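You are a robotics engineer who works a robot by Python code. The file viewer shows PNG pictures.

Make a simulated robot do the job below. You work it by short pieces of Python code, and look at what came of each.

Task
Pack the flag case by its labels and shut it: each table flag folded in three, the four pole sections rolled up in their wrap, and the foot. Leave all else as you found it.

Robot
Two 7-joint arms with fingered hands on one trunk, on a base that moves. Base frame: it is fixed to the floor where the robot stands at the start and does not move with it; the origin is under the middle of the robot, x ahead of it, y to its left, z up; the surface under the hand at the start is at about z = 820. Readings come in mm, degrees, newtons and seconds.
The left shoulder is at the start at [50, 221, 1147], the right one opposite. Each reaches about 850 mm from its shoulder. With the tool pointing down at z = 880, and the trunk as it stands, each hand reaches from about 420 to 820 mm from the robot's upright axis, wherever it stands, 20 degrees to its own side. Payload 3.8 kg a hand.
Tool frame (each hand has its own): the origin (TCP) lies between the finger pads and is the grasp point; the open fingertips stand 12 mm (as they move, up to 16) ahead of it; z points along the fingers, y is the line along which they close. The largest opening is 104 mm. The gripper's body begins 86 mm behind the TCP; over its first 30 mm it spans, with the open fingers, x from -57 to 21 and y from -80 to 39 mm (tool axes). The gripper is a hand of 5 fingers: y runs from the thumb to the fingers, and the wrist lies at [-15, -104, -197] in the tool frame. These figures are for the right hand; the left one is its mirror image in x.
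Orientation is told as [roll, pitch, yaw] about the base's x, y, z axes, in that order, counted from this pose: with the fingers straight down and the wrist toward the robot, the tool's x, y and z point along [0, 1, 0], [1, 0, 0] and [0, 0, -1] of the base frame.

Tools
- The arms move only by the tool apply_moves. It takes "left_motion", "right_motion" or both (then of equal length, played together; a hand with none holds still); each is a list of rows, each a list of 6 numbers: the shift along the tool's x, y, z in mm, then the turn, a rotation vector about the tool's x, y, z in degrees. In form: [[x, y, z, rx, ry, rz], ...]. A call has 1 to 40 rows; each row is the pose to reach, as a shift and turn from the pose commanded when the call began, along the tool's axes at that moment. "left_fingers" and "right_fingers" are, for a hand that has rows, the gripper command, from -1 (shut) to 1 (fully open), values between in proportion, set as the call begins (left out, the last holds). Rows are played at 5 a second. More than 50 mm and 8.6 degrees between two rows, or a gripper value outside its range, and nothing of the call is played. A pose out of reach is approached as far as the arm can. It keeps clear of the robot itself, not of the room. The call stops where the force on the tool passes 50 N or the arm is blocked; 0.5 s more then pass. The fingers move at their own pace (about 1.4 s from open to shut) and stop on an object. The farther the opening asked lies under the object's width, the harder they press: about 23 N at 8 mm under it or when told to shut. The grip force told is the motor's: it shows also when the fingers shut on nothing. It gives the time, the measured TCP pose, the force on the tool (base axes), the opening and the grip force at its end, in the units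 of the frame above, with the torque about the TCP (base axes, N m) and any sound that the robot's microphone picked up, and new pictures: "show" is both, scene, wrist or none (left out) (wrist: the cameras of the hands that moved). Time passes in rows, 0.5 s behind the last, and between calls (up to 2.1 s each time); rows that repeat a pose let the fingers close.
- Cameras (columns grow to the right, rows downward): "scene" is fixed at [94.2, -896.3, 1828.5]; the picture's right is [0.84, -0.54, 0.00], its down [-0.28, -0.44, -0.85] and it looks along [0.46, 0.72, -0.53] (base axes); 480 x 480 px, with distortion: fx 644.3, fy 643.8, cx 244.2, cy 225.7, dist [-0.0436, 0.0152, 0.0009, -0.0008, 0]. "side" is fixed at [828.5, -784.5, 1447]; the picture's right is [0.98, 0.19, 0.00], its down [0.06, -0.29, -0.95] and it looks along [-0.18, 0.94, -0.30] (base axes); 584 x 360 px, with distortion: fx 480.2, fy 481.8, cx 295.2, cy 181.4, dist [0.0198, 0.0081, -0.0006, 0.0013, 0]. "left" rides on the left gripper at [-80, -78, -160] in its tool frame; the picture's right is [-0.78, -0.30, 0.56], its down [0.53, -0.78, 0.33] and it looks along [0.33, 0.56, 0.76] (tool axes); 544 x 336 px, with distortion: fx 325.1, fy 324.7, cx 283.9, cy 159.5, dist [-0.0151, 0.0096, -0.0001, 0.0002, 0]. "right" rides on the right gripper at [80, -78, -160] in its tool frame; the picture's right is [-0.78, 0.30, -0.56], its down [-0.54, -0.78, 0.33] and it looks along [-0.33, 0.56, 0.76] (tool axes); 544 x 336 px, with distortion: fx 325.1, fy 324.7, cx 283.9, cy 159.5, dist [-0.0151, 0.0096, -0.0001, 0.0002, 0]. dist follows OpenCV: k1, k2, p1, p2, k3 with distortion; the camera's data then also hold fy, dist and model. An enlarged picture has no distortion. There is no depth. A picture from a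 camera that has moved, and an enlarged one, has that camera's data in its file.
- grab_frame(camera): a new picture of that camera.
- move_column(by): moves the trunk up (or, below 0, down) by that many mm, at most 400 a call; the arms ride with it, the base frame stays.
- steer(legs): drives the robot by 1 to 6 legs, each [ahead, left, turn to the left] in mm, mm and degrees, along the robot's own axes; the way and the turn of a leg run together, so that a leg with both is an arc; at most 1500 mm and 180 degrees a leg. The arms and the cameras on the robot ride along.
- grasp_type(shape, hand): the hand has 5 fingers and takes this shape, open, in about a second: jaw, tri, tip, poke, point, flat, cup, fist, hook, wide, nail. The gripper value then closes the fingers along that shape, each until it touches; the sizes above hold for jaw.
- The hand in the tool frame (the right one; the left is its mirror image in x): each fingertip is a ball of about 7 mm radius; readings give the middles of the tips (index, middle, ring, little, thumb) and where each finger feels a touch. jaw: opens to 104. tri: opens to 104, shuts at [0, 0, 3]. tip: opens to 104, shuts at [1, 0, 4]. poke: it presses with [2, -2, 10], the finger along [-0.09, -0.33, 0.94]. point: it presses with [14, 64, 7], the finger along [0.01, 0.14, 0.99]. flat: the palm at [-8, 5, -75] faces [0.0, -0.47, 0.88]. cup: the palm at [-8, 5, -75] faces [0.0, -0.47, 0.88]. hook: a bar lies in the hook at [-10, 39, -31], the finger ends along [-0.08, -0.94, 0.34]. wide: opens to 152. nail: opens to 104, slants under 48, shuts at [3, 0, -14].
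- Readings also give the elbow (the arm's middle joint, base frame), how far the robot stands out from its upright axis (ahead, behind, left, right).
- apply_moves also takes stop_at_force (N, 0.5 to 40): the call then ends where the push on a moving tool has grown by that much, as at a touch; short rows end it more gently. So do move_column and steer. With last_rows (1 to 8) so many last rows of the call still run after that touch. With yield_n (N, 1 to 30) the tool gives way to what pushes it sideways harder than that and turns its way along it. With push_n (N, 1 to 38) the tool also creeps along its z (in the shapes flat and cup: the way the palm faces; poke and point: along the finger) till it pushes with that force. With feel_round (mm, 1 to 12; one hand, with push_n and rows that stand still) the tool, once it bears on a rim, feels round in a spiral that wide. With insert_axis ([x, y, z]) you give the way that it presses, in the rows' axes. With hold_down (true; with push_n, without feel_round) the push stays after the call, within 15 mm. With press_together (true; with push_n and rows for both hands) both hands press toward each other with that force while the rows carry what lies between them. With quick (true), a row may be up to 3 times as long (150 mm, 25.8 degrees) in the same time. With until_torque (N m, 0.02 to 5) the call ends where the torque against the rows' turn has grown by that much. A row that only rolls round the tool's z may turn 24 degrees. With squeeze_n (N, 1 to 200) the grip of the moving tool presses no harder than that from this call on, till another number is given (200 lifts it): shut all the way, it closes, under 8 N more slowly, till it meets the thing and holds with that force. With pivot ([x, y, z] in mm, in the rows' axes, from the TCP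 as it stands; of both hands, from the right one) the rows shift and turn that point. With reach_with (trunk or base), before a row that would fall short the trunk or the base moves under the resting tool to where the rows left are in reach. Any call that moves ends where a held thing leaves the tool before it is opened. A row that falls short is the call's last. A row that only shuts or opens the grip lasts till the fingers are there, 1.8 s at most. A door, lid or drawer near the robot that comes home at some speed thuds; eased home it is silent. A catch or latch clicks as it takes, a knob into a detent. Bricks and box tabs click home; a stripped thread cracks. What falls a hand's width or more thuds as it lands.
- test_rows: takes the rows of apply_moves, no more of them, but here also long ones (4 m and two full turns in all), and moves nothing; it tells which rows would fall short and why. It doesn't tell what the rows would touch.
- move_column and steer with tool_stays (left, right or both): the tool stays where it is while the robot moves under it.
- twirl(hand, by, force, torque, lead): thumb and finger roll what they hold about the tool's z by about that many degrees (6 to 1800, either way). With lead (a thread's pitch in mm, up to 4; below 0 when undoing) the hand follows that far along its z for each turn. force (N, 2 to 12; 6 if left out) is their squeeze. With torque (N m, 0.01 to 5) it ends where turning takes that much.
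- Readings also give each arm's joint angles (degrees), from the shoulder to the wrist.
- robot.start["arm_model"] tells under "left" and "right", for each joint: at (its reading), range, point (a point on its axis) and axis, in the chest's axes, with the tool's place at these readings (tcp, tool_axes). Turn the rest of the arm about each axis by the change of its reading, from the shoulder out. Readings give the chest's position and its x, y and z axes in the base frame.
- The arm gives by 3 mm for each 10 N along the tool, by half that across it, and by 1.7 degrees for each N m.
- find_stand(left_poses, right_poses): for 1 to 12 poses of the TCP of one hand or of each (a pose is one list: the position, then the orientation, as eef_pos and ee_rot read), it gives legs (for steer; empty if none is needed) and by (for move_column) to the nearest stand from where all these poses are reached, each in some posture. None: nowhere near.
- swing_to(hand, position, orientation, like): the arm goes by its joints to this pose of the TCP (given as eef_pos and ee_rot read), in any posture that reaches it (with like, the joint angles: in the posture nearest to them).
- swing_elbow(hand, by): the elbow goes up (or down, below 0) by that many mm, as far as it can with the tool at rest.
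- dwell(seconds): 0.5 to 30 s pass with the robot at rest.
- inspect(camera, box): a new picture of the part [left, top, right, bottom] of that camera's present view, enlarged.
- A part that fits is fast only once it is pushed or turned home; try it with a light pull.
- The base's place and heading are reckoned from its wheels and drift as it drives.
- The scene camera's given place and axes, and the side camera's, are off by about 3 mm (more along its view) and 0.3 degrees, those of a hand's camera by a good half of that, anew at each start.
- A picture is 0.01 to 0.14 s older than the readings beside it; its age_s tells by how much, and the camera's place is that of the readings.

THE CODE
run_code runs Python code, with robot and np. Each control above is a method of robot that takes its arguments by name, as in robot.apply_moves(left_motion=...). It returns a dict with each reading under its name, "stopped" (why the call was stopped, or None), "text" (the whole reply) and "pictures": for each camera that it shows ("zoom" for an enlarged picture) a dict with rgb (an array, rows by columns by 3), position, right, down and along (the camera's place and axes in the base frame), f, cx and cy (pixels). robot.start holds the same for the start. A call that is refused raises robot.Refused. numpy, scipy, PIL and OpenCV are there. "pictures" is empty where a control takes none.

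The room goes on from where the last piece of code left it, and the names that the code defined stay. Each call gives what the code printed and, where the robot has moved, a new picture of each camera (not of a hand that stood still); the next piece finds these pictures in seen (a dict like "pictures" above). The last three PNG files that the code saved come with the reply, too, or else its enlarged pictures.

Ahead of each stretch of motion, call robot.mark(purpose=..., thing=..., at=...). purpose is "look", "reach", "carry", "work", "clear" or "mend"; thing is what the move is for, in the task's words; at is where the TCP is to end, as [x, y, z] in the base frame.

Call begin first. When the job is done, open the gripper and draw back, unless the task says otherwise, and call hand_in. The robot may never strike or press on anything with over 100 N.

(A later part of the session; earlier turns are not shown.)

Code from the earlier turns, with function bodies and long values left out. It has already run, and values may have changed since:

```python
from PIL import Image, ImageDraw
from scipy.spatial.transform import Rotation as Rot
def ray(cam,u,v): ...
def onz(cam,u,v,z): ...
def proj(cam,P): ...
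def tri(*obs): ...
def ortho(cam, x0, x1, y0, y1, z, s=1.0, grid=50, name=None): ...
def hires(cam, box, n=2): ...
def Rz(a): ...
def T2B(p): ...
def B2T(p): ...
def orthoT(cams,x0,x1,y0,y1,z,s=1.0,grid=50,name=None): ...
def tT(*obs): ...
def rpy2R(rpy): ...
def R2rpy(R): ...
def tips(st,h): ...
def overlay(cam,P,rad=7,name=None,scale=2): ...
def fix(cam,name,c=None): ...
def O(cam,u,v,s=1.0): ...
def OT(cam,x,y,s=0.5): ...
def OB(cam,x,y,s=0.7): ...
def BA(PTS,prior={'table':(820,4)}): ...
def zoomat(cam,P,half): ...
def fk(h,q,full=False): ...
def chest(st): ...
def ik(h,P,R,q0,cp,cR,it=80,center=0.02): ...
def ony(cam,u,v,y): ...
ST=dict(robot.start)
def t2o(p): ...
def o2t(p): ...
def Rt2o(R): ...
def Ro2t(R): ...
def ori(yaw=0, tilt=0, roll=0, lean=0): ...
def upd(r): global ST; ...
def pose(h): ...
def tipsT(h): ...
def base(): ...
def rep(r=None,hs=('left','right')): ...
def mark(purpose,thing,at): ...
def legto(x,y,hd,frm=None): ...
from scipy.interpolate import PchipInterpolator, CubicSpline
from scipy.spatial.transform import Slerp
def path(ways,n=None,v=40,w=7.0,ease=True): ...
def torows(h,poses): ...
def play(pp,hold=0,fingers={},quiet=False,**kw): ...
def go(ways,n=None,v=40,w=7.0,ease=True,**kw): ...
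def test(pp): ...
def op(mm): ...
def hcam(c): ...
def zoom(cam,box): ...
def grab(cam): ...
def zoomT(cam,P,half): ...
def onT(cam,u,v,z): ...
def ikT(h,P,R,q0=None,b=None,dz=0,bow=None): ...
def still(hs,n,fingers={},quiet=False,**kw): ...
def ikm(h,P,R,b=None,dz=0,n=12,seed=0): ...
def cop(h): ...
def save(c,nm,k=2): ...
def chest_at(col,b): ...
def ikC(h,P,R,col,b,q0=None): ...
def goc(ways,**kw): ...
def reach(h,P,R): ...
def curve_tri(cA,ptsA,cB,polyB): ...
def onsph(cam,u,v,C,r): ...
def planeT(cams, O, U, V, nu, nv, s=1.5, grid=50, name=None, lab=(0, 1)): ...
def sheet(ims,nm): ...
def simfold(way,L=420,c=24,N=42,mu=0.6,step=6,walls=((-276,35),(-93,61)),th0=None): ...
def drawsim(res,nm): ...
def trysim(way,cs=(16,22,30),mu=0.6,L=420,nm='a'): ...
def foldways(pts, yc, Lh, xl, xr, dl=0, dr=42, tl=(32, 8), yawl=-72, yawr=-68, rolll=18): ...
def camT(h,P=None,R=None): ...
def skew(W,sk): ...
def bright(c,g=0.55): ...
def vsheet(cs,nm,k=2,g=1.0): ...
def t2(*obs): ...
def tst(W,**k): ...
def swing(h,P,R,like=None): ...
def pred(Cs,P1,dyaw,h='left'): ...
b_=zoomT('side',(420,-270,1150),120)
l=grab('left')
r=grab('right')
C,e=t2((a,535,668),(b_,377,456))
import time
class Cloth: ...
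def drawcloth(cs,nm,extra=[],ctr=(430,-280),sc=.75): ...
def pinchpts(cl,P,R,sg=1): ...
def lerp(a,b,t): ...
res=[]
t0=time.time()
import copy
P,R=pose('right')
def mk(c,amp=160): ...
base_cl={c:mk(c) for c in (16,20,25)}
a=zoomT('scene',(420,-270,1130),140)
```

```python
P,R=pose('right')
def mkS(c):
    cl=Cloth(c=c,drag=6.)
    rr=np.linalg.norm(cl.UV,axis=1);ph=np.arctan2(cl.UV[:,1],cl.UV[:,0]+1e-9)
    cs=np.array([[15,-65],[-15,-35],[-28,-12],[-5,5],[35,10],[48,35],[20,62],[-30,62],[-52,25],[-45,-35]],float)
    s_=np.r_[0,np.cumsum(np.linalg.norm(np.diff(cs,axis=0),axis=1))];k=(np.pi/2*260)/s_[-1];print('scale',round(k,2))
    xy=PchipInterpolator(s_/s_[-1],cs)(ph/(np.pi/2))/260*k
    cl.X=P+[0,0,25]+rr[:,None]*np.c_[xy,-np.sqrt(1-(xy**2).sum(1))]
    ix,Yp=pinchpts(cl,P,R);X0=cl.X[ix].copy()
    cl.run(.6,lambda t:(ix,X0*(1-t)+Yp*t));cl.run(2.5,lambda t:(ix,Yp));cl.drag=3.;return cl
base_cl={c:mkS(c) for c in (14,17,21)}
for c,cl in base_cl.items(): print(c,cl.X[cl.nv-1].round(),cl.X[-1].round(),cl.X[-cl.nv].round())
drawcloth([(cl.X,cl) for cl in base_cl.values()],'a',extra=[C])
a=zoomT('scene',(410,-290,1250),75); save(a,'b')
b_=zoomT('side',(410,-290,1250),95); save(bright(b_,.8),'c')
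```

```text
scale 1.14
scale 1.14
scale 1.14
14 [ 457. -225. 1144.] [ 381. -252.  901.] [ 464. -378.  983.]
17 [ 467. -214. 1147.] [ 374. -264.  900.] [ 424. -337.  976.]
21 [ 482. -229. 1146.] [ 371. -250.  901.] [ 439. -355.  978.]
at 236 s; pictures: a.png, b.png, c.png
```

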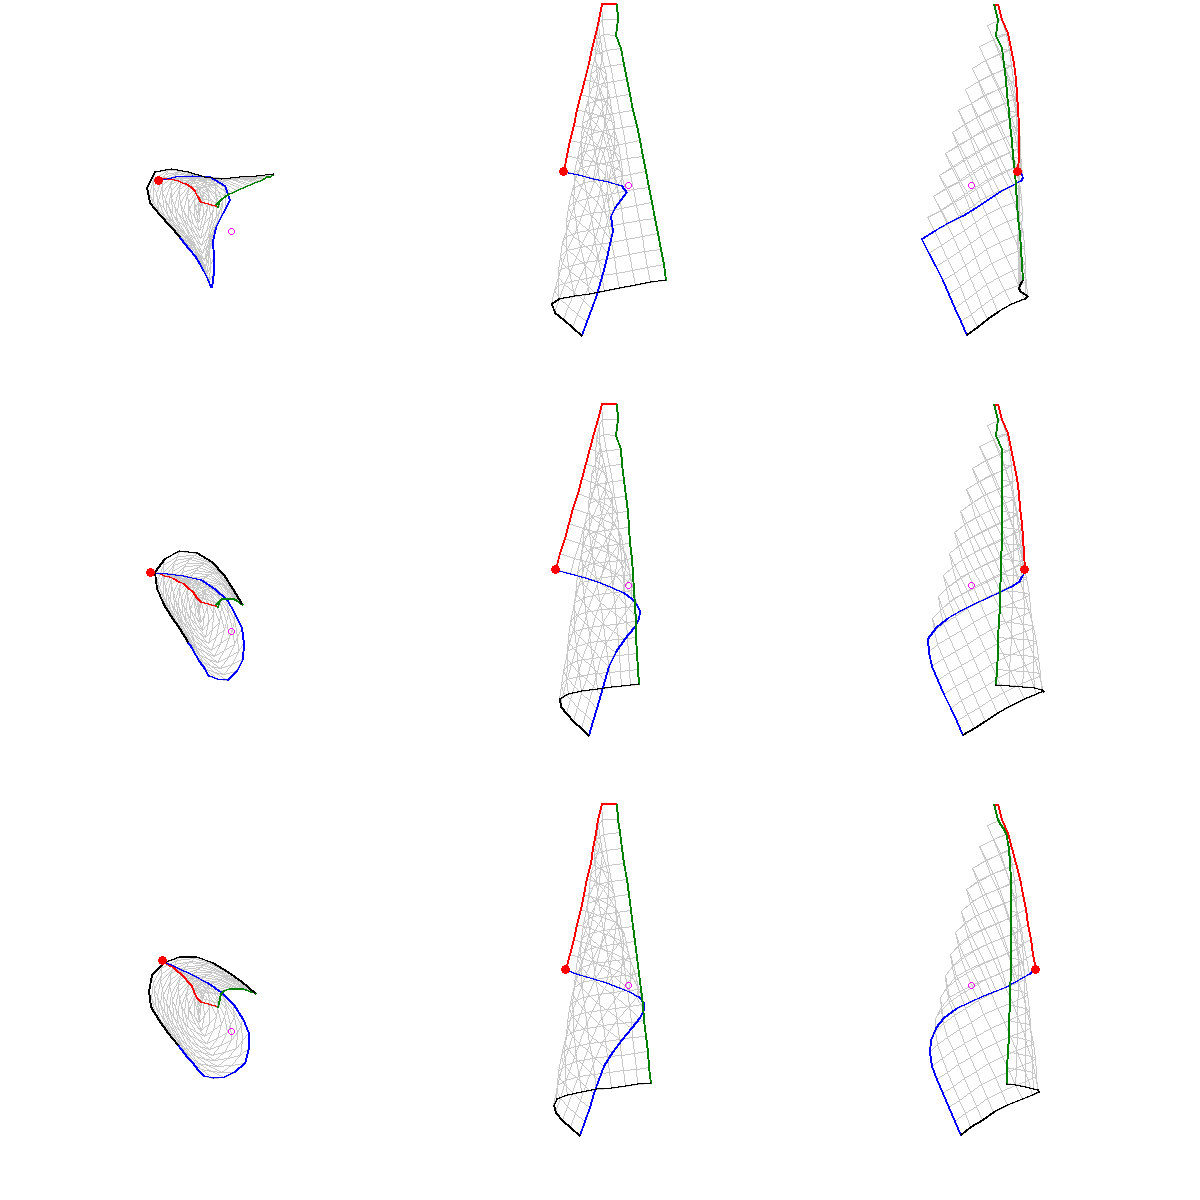

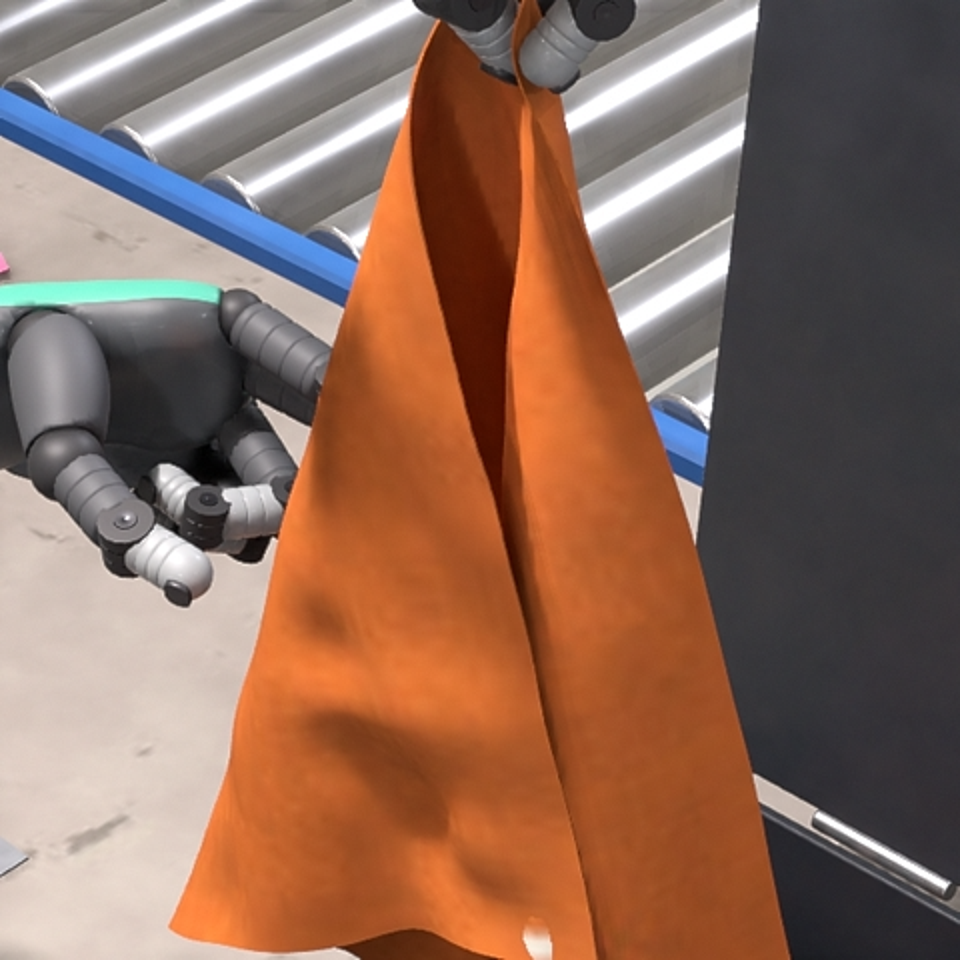

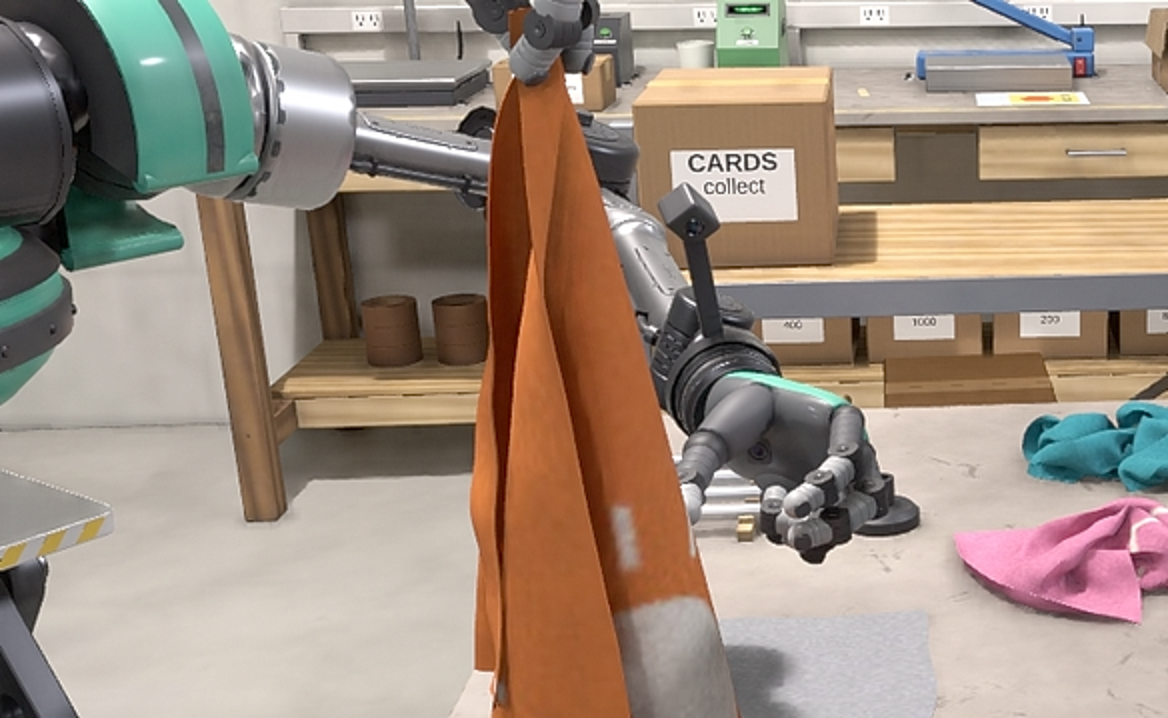

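```python
P0,R0=pose('right')
edge=curve_tri(a,[(412,130),(425,230),(455,370),(500,520),(540,690),(575,850),(595,950)],b_,[(515,80),(495,125),(490,200),(492,300),(495,400),(497,520),(497,620),(495,705)])
for o in edge: print('edge',o,(o[0]-P0).round())
body=curve_tri(a,[(522,200),(512,330),(503,450)],b_,[(530,130),(532,250),(517,350),(508,470),(503,600)])
for o in body: print('body',o,(o[0]-P0).round())
def track(h,ways,q=None):
    q=ST[h+'_joint angles'] if q is None else q;em=0
    for Pp,Rp in path({h:ways},v=45,w=8,ease=False)[h]:
        q,e,an,el=ikT(h,Pp,Rp,q);em=max(em,e+3*an)
    return q.round().astype(int).tolist(),round(em,1),el.round()
for x,y in ((330,-330),(370,-330),(400,-330),(370,-280),(370,-380),(330,-280)):
    for yaw in (-120,-135):
        Rr=ori(yaw,3,8);Pr=np.array([x,y,1330.])
        print(x,y,yaw,ikT('right',Pr,Rr,[130,-10,-130,50,120,-110,135])[:3])
```

```text
edge (array([ 408., -273., 1344.]), 0.1) [-22.  16. -24.]
edge (array([ 404., -280., 1321.]), 0.1) [-26.   9. -47.]
edge (array([ 403., -289., 1286.]), 0.0) [-27.   0. -82.]
edge (array([ 403., -302., 1249.]), 0.1) [ -27.  -13. -119.]
edge (array([ 402., -314., 1203.]), 0.0) [ -28.  -25. -165.]
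edge (array([ 401., -326., 1160.]), 0.1) [ -29.  -37. -208.]
edge (array([ 399., -333., 1132.]), 0.1) [ -31.  -44. -236.]
body (array([ 422., -295., 1327.]), 0.1) [ -8.  -6. -41.]
body (array([ 419., -293., 1291.]), 0.1) [-11.  -4. -77.]
body (array([ 412., -295., 1261.]), 0.0) [ -18.   -6. -107.]
330 -330 -120 (array([ 131.7,   -2.7, -117. ,   51.6,  100.3, -115. ,  124. ]), np.float64(0.9), np.float64(0.2))
330 -330 -135 (array([ 128.8,  -14.6, -131.1,   30.9,  112.1, -115. ,  125.6]), np.float64(24.5), np.float64(6.3))
370 -330 -120 (array([ 120.4,  -17.5, -108.4,   19.9,   82.2, -115. ,  108.8]), np.float64(11.5), np.float64(3.0))
370 -330 -135 (array([ 122.3,  -16.1, -117. ,   19.2,   93.1, -115. ,  121.1]), np.float64(24.2), np.float64(10.7))
400 -330 -120 (array([ 121. ,  -15.9, -111. ,   19.2,   85.3, -115. ,  109.4]), np.float64(32.5), np.float64(3.4))
400 -330 -135 (array([ 123.5,  -16.1, -121.6,   19.2,   99.9, -115. ,  122.4]), np.float64(36.5), np.float64(10.7))
370 -280 -120 (array([ 124.3,  -20.8, -115.5,   23.7,   94.6, -115. ,  114.9]), np.float64(16.9), np.float64(4.4))
370 -280 -135 (array([ 123.2,  -17.7, -115.5,   19.2,   94. , -115. ,  125.1]), np.float64(53.4), np.float64(13.0))
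370 -380 -120 (array([ 117.5,  -12.5,  -99.2,   20.3,   69.5, -115. ,  104.8]), np.float64(0.5), np.float64(1.8))
370 -380 -135 (array([ 121.7,  -14.9, -118.9,   19.2,   92.7, -115. ,  117.2]), np.float64(12.2), np.float64(8.8))
330 -280 -120 (array([ 135.2,   -7.7, -119.2,   52.8,  108.1, -115. ,  128.5]), np.float64(2.3), np.float64(0.6))
330 -280 -135 (array([ 132.5,  -18.9, -133.9,   33.5,  120.8, -115. ,  130.6]), np.float64(27.9), np.float64(7.2))
at 236 s; pictures: none, as the robot has not moved
```

```python
def bump(X):
    f=np.full(len(X),828.)
    for y in (-278.5,-469.5): f=np.maximum(f,828+34*np.exp(-((X[:,1]-y)/14)**2)*(X[:,0]>353))
    return f
def runway(cl,ways,Ts):
    cur=cl.cur
    for w,T in zip(ways,Ts):
        cl.run(T,lambda t:pinchpts(cl,*lerp(cur,w,t)));cur=w
    cl.cur=cur;cl.run(1.2,lambda t:pinchpts(cl,*cur))
def flap(cl):
    G=cl.X.reshape(cl.nu,cl.nv,3);Cc=G[0,-1];d=Cc-G[2,-1];far=np.linalg.norm(cl.UV-[0,280],axis=1)>110
    return Cc.round(),round(np.degrees(np.arctan2(d[1],d[0]))),round(np.linalg.norm(cl.X[far]-Cc,axis=1).min())
res=[]
for zz,tl in ((1230,-25),(1190,-25),(1150,-25)):
    cl=copy.deepcopy(base_cl[17]);cl.cur=(P0,R0);cl.floor=lambda X:np.full(len(X),828.)
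    runway(cl,[(P0,ori(-15,-35,0))],[1.5]);print('free',flap(cl))
    runway(cl,[([480,-520,1300],ori(-15,tl,0)),([480,-450,zz],ori(-15,tl,0)),([470,-200,zz],ori(-15,tl,0))],[1.2,1.,2.]);print(zz,flap(cl));res.append((cl.X.copy(),cl))
drawcloth(res,'a',ctr=(470,-300))
```

```text
free (array([ 373., -303., 1143.]), 138, 14)
1230 (array([ 421., -241., 1007.]), -107, 24)
free (array([ 373., -303., 1143.]), 138, 14)
1190 (array([ 414., -242.,  968.]), -115, 19)
free (array([ 373., -303., 1143.]), 138, 14)
1150 (array([ 449., -140.,  923.]), 158, 67)
at 236 s; pictures: a.png
```

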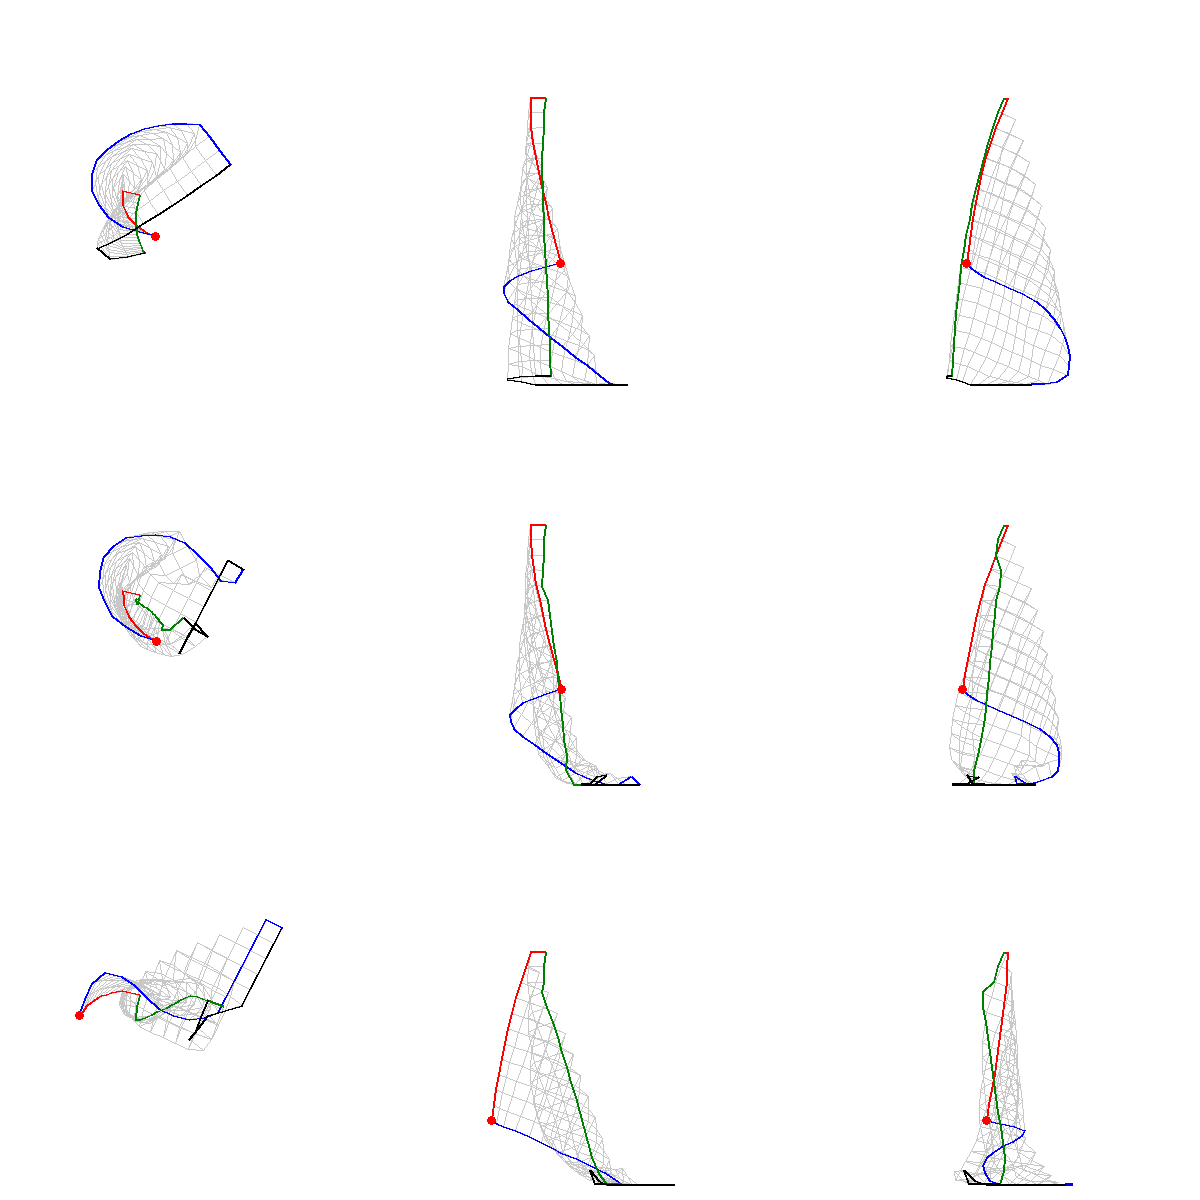

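```python
wr={}
for c in (15,19):
    cl=mkS(c) if False else Cloth(c=c,drag=5.)
    Rw=ori(-15,-25,0);uv=cl.UV-[24,17];cl.X=P0+uv[:,:1]*Rw[:,2]+uv[:,1:]*Rw[:,0]+Rw[:,1]*((uv[:,1:]/280)**2*20)
    hp=pinchpts(cl,P0,Rw);cl.run(4,lambda t:hp);cl.cur=(P0,Rw);cl.drag=3;wr[c]=cl;print(c,flap(cl))
drawcloth([(cl.X,cl) for cl in wr.values()],'a',extra=[C])
for c,c0 in wr.items():
  for tl,rl in ((0,0),(15,0),(35,0),(-25,-30),(-25,-60),(0,-40),(20,-40),(-25,30),(10,30)):
    cl=copy.deepcopy(c0);runway(cl,[(P0,ori(-15,tl,rl))],[1.5]);cl.run(1.5,lambda t:pinchpts(cl,*cl.cur));f=flap(cl);print(c,tl,rl,(f[0]-P0).round(),f[1:])
```

```text
15 (array([ 408., -218., 1147.]), 77, 51)
19 (array([ 354., -293., 1149.]), -143, 39)
15 0 0 [ -20.   72. -223.] (88, 53)
15 15 0 [  33.  -29. -227.] (-94, 15)
15 35 0 [  52.  -13. -224.] (-76, 14)
15 -25 -30 [  -8.   73. -229.] (51, 41)
15 -25 -60 [  -9.   53. -247.] (55, 18)
15 0 -40 [ -54.   38. -229.] (99, 33)
15 20 -40 [ -51.   22. -235.] (118, 32)
15 -25 30 [  -7.   60. -220.] (54, 7)
15 10 30 [  50.   44. -219.] (-3, 18)
19 0 0 [ -43.   24. -227.] (-143, 23)
19 15 0 [  65.   -5. -224.] (29, 15)
19 35 0 [ -13.  -79. -222.] (-120, 37)
19 -25 -30 [ -64.    7. -226.] (-135, 28)
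19 -25 -60 [ -13.  100. -236.] (154, 57)
19 0 -40 [ -64.    8. -229.] (-128, 32)
19 20 -40 [ -62.    6. -234.] (-128, 22)
19 -25 30 [ -67.  -42. -221.] (-120, 40)
19 10 30 [ -65.   58. -218.] (168, 37)
at 236 s; pictures: a.png
```

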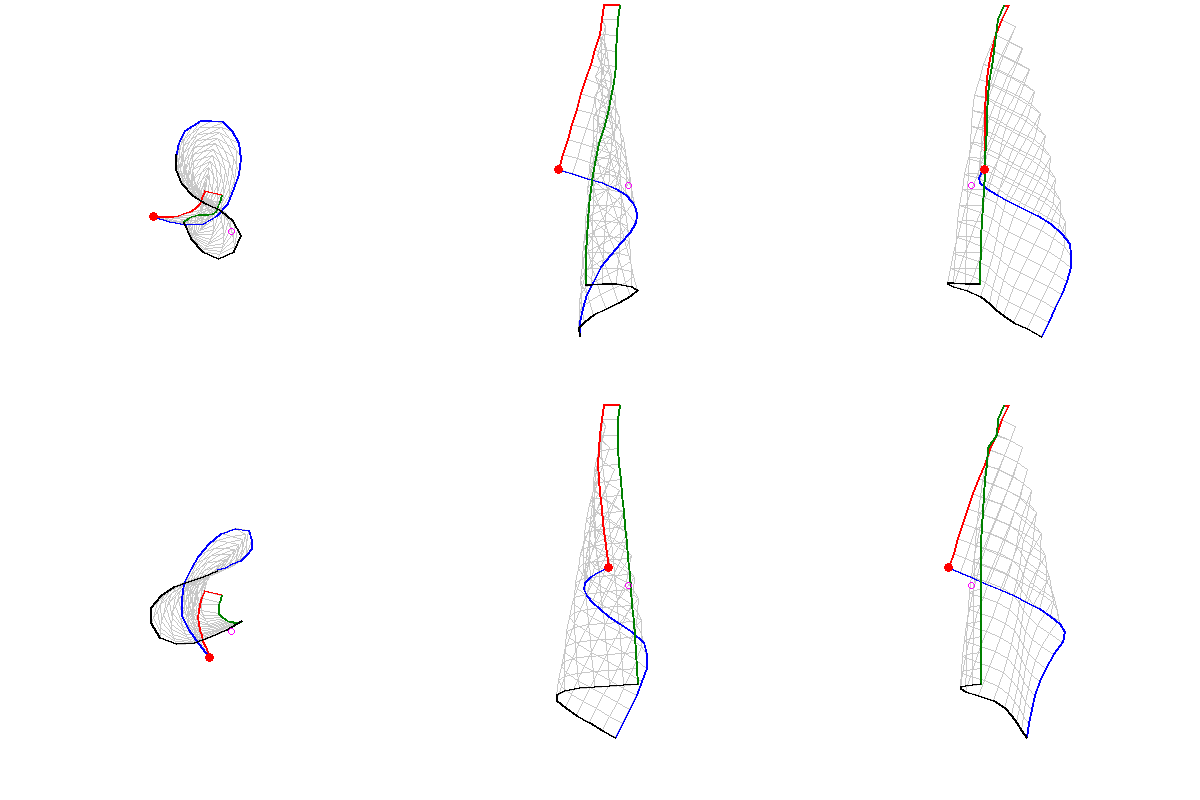

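```python
for Pp in ([430,-330,1350],[420,-380,1340]):
  for yaw in (-15,5,25):
    for tl,rl in ((15,-45),(15,-60),(30,-50)):
        print(Pp,yaw,tl,rl,track('right',[(Pp,ori(yaw,tl,rl))]))
```

```text
[430, -330, 1350] -15 15 -45 ([115, 5, -91, 70, 46, -88, 31], 0, array([  39., -312., 1403.]))
[430, -330, 1350] -15 15 -60 ([113, 0, -94, 67, 35, -94, 27], 0, array([  57., -290., 1392.]))
[430, -330, 1350] -15 30 -50 ([111, 8, -91, 80, 27, -92, 43], 0, array([  37., -329., 1380.]))
[430, -330, 1350] 5 15 -45 ([109, 18, -81, 84, 44, -76, 18], 0, array([   4., -368., 1373.]))
[430, -330, 1350] 5 15 -60 ([108, 15, -85, 87, 30, -82, 18], 0, array([  18., -358., 1367.]))
[430, -330, 1350] 5 30 -50 ([101, 22, -79, 95, 22, -76, 32], 0, array([  -3., -386., 1336.]))
[430, -330, 1350] 25 15 -45 ([100, 27, -71, 90, 52, -63, -2], 0, array([ -24., -401., 1335.]))
[430, -330, 1350] 25 15 -60 ([98, 27, -74, 97, 33, -65, 3], 0, array([ -21., -401., 1324.]))
[430, -330, 1350] 25 30 -50 ([92, 32, -68, 100, 31, -55, 15], 0, array([ -42., -417., 1296.]))
[420, -380, 1340] -15 15 -45 ([112, 12, -89, 73, 42, -86, 28], 0, array([  22., -344., 1386.]))
[420, -380, 1340] -15 15 -60 ([110, 7, -92, 72, 30, -92, 25], 0, array([  41., -326., 1376.]))
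[420, -380, 1340] -15 30 -50 ([106, 16, -87, 84, 21, -89, 40], 0, array([  18., -361., 1356.]))
[420, -380, 1340] 5 15 -45 ([105, 24, -78, 86, 43, -73, 14], 0, array([ -16., -391., 1353.]))
[420, -380, 1340] 5 15 -60 ([103, 22, -81, 89, 27, -78, 15], 0, array([  -3., -384., 1344.]))
[420, -380, 1340] 5 30 -50 ([96, 28, -75, 96, 21, -71, 28], 0, array([ -27., -407., 1314.]))
[420, -380, 1340] 25 15 -45 ([97, 32, -68, 89, 55, -60, -9], 0, array([ -44., -416., 1319.]))
[420, -380, 1340] 25 15 -60 ([94, 33, -71, 97, 34, -60, -2], 0, array([ -46., -418., 1305.]))
[420, -380, 1340] 25 30 -50 ([88, 37, -65, 100, 35, -50, 9], 0, array([ -68., -429., 1281.]))
at 236 s; pictures: none, as the robot has not moved
```

```python
mark('mend','orange flag',[430,-310,1365])
r_=goc({'right':[([430,-310,1365],ori(-15,15,-55))]},w=6,hold=6)
print(ST['right_fingertips'])
def look4(c=(430,-280,1150),h1=135,h2=170):
    global a,b_,l,r
    a=zoomT('scene',c,h1); save(a,'a')
    b_=zoomT('side',c,h2); save(bright(b_,.85),'b')
    l=grab('left'); r=grab('right'); vsheet([l,r],'c',g=.8)
look4()
```

```text
| left_mean force: [-0.05, 0.19, -0.5]
  | right_mean force: [-0.01, -0.08, -0.26]
  | right joints allow a turn about the tool's z of: [60.0, -60.0]
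right P [ 429.8 -309.5 1367.6] rpy [-55.  -15.1 -14.9] F [-0.1, -0.3, -0.7] w 0.0 g 12.3 q [107, -2, -79, 66, 25, -98, 20]
base [-72.7  33.7 -34.9] chest [ -89.4   46.4 1282.7] bow 1.7 t 239.4
[[9.3, 5.2, 3.4], [-11.3, -2.2, 2.4], [-24.8, -3.7, -65.2], [-36.2, -5.0, -70.0], [2.0, -5.1, 2.9]]
at 241 s; pictures: scene, right, side, a.png, b.png, c.png
```

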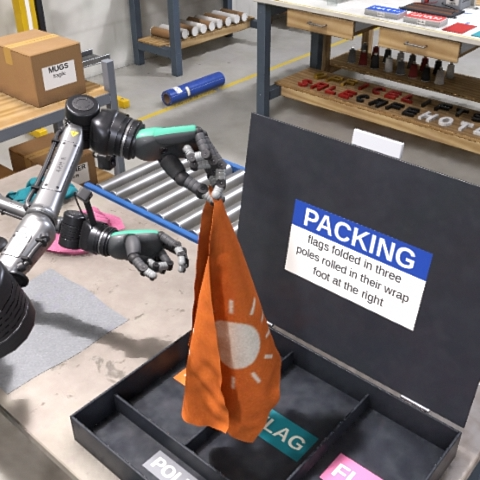

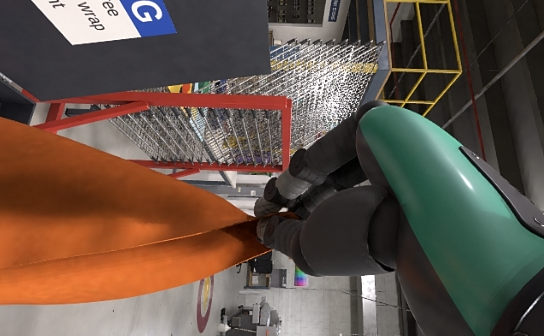

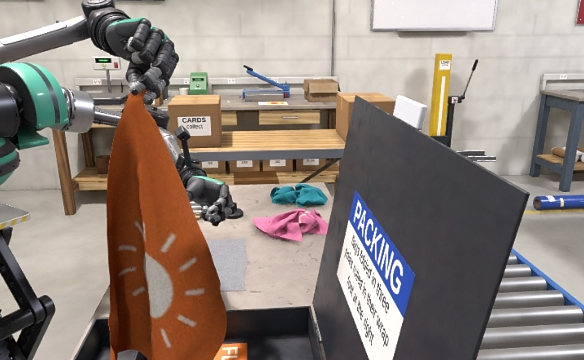

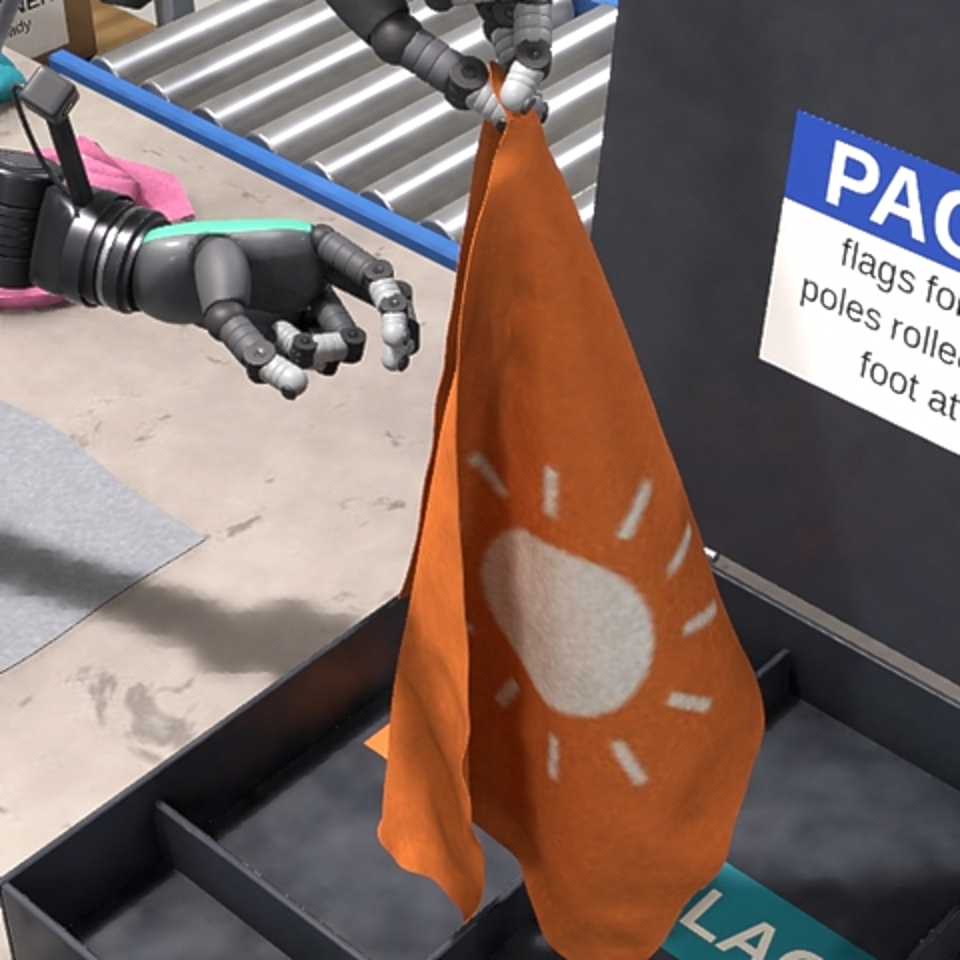

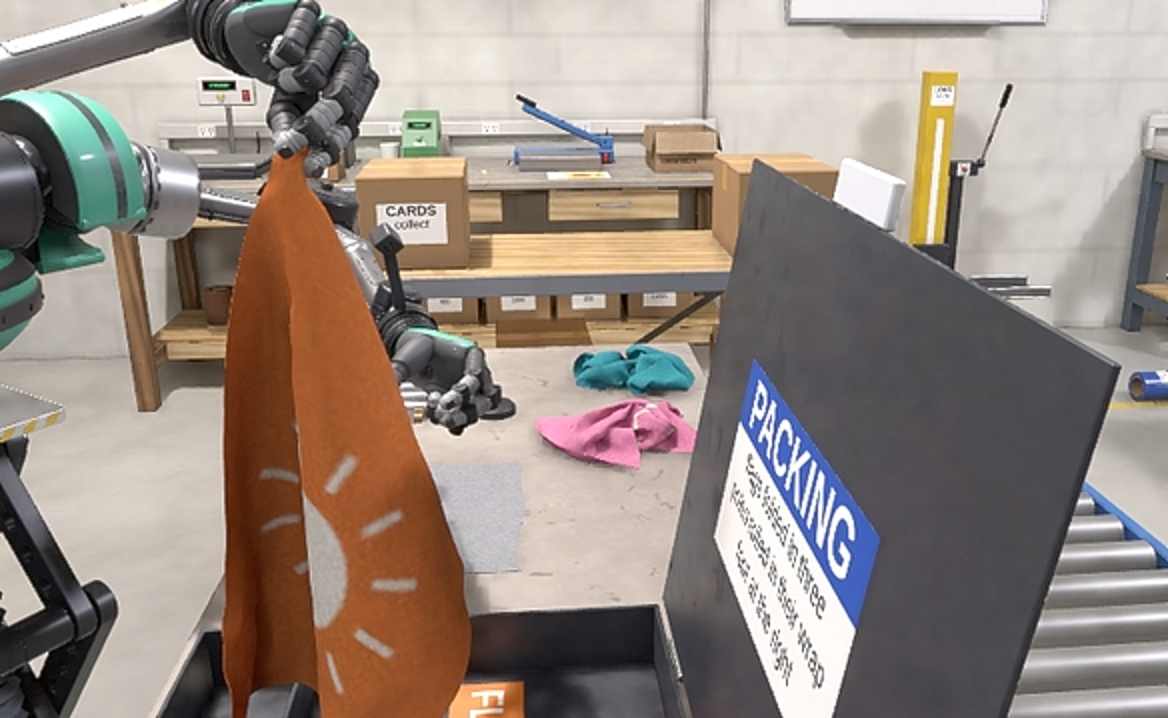

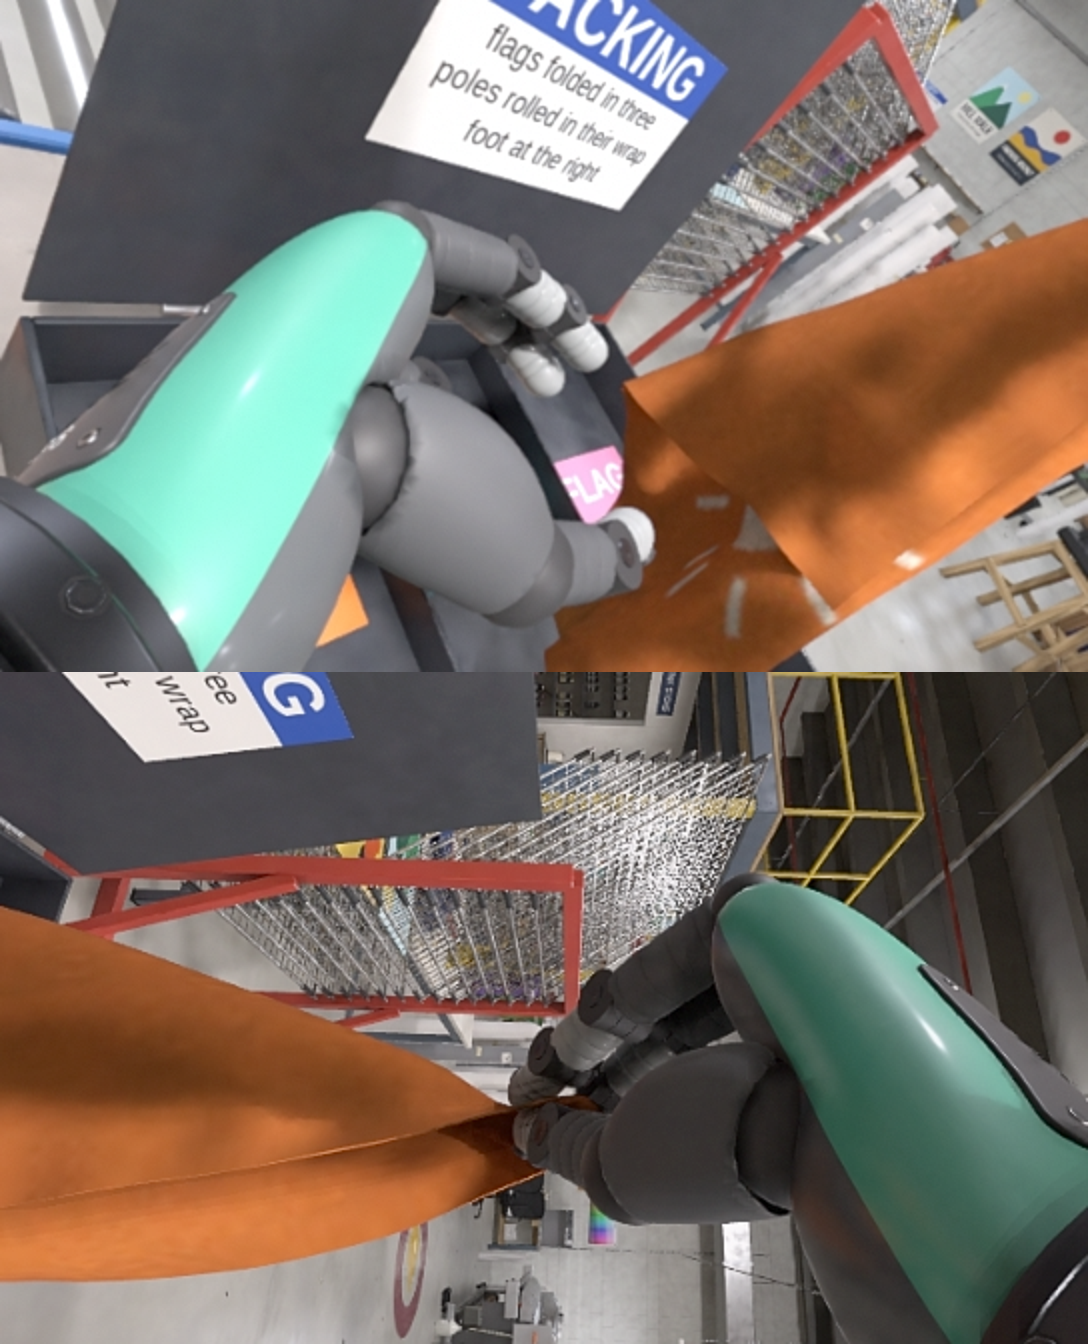

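```python
l2=zoom('left',[340,220,520,336]); save(bright(l2,.9),'a')
r2=zoom('right',[0,190,240,336]); save(bright(r2,.8),'b')
a2=zoomT('scene',(385,-290,1130),45); save(a2,'c')
```

```text
at 243 s; pictures: a.png, b.png, c.png
```

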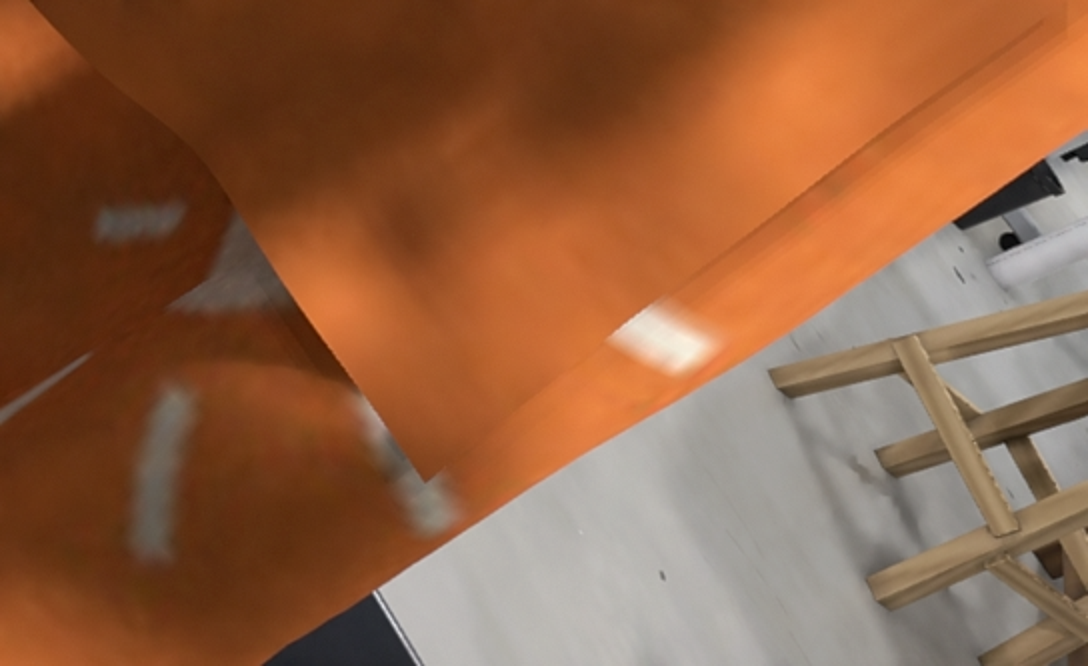

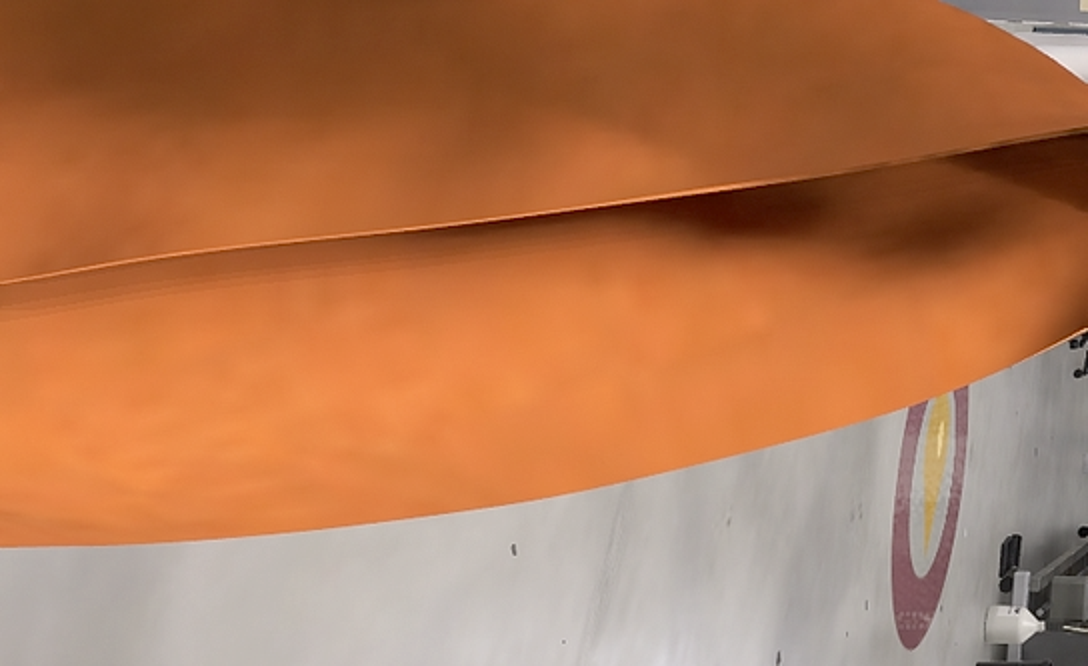

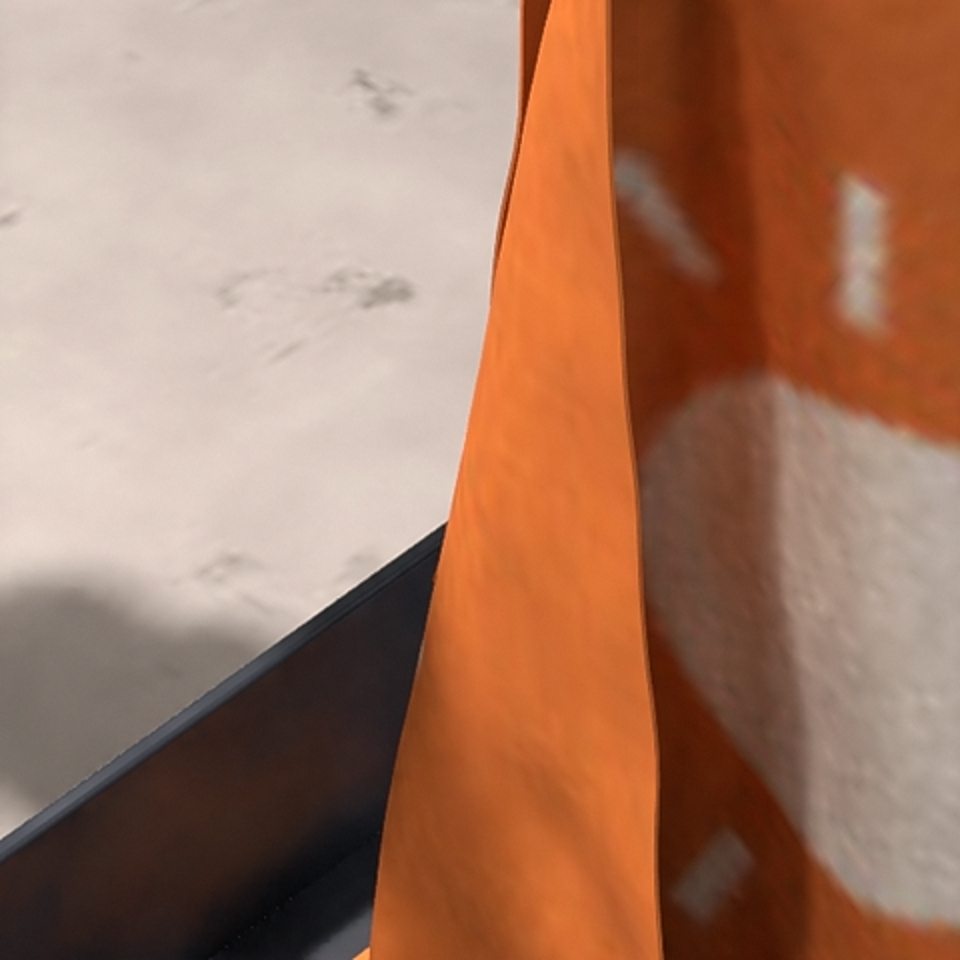

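```python
P0,R0=pose('right')
a=zoomT('scene',(410,-300,1270),55); save(a,'a')
l=grab('left'); r=grab('right'); save(bright(r,.8),'b')
b_=zoomT('side',(400,-300,1260),90); save(bright(b_,.8),'c')
print(camT('left').round(),camT('right').round())
for o in curve_tri(l2,[(425,483),(530,400),(640,315),(800,190),(1040,20)],a2,[(521,0),(517,140),(497,250),(480,380),(440,580),(420,680)]): print('edge',o)
for o in curve_tri(r2,[(0,285),(200,252),(450,222),(750,185),(1000,143)],a2,[(528,-500),(525,-200),(521,0),(517,140),(497,250),(480,380),(440,580),(420,680)]): print('edge r',o)
```

```text
[ 435.   23. 1234.] [ 396. -117. 1373.]
edge (array([ 378., -282., 1099.]), 0.0)
edge (array([ 382., -284., 1120.]), 0.1)
edge (array([ 386., -286., 1141.]), 0.0)
edge (array([ 392., -287., 1171.]), 0.0)
edge (array([ 398., -288., 1210.]), 0.1)
edge r (array([ 403., -285., 1229.]), 0.0)
edge r (array([ 408., -282., 1252.]), 0.1)
edge r (array([ 412., -281., 1280.]), 0.1)
edge r (array([ 412., -289., 1303.]), 7.9)
edge r (array([ 411., -297., 1321.]), 20.1)
at 243 s; pictures: a.png, b.png, c.png
```

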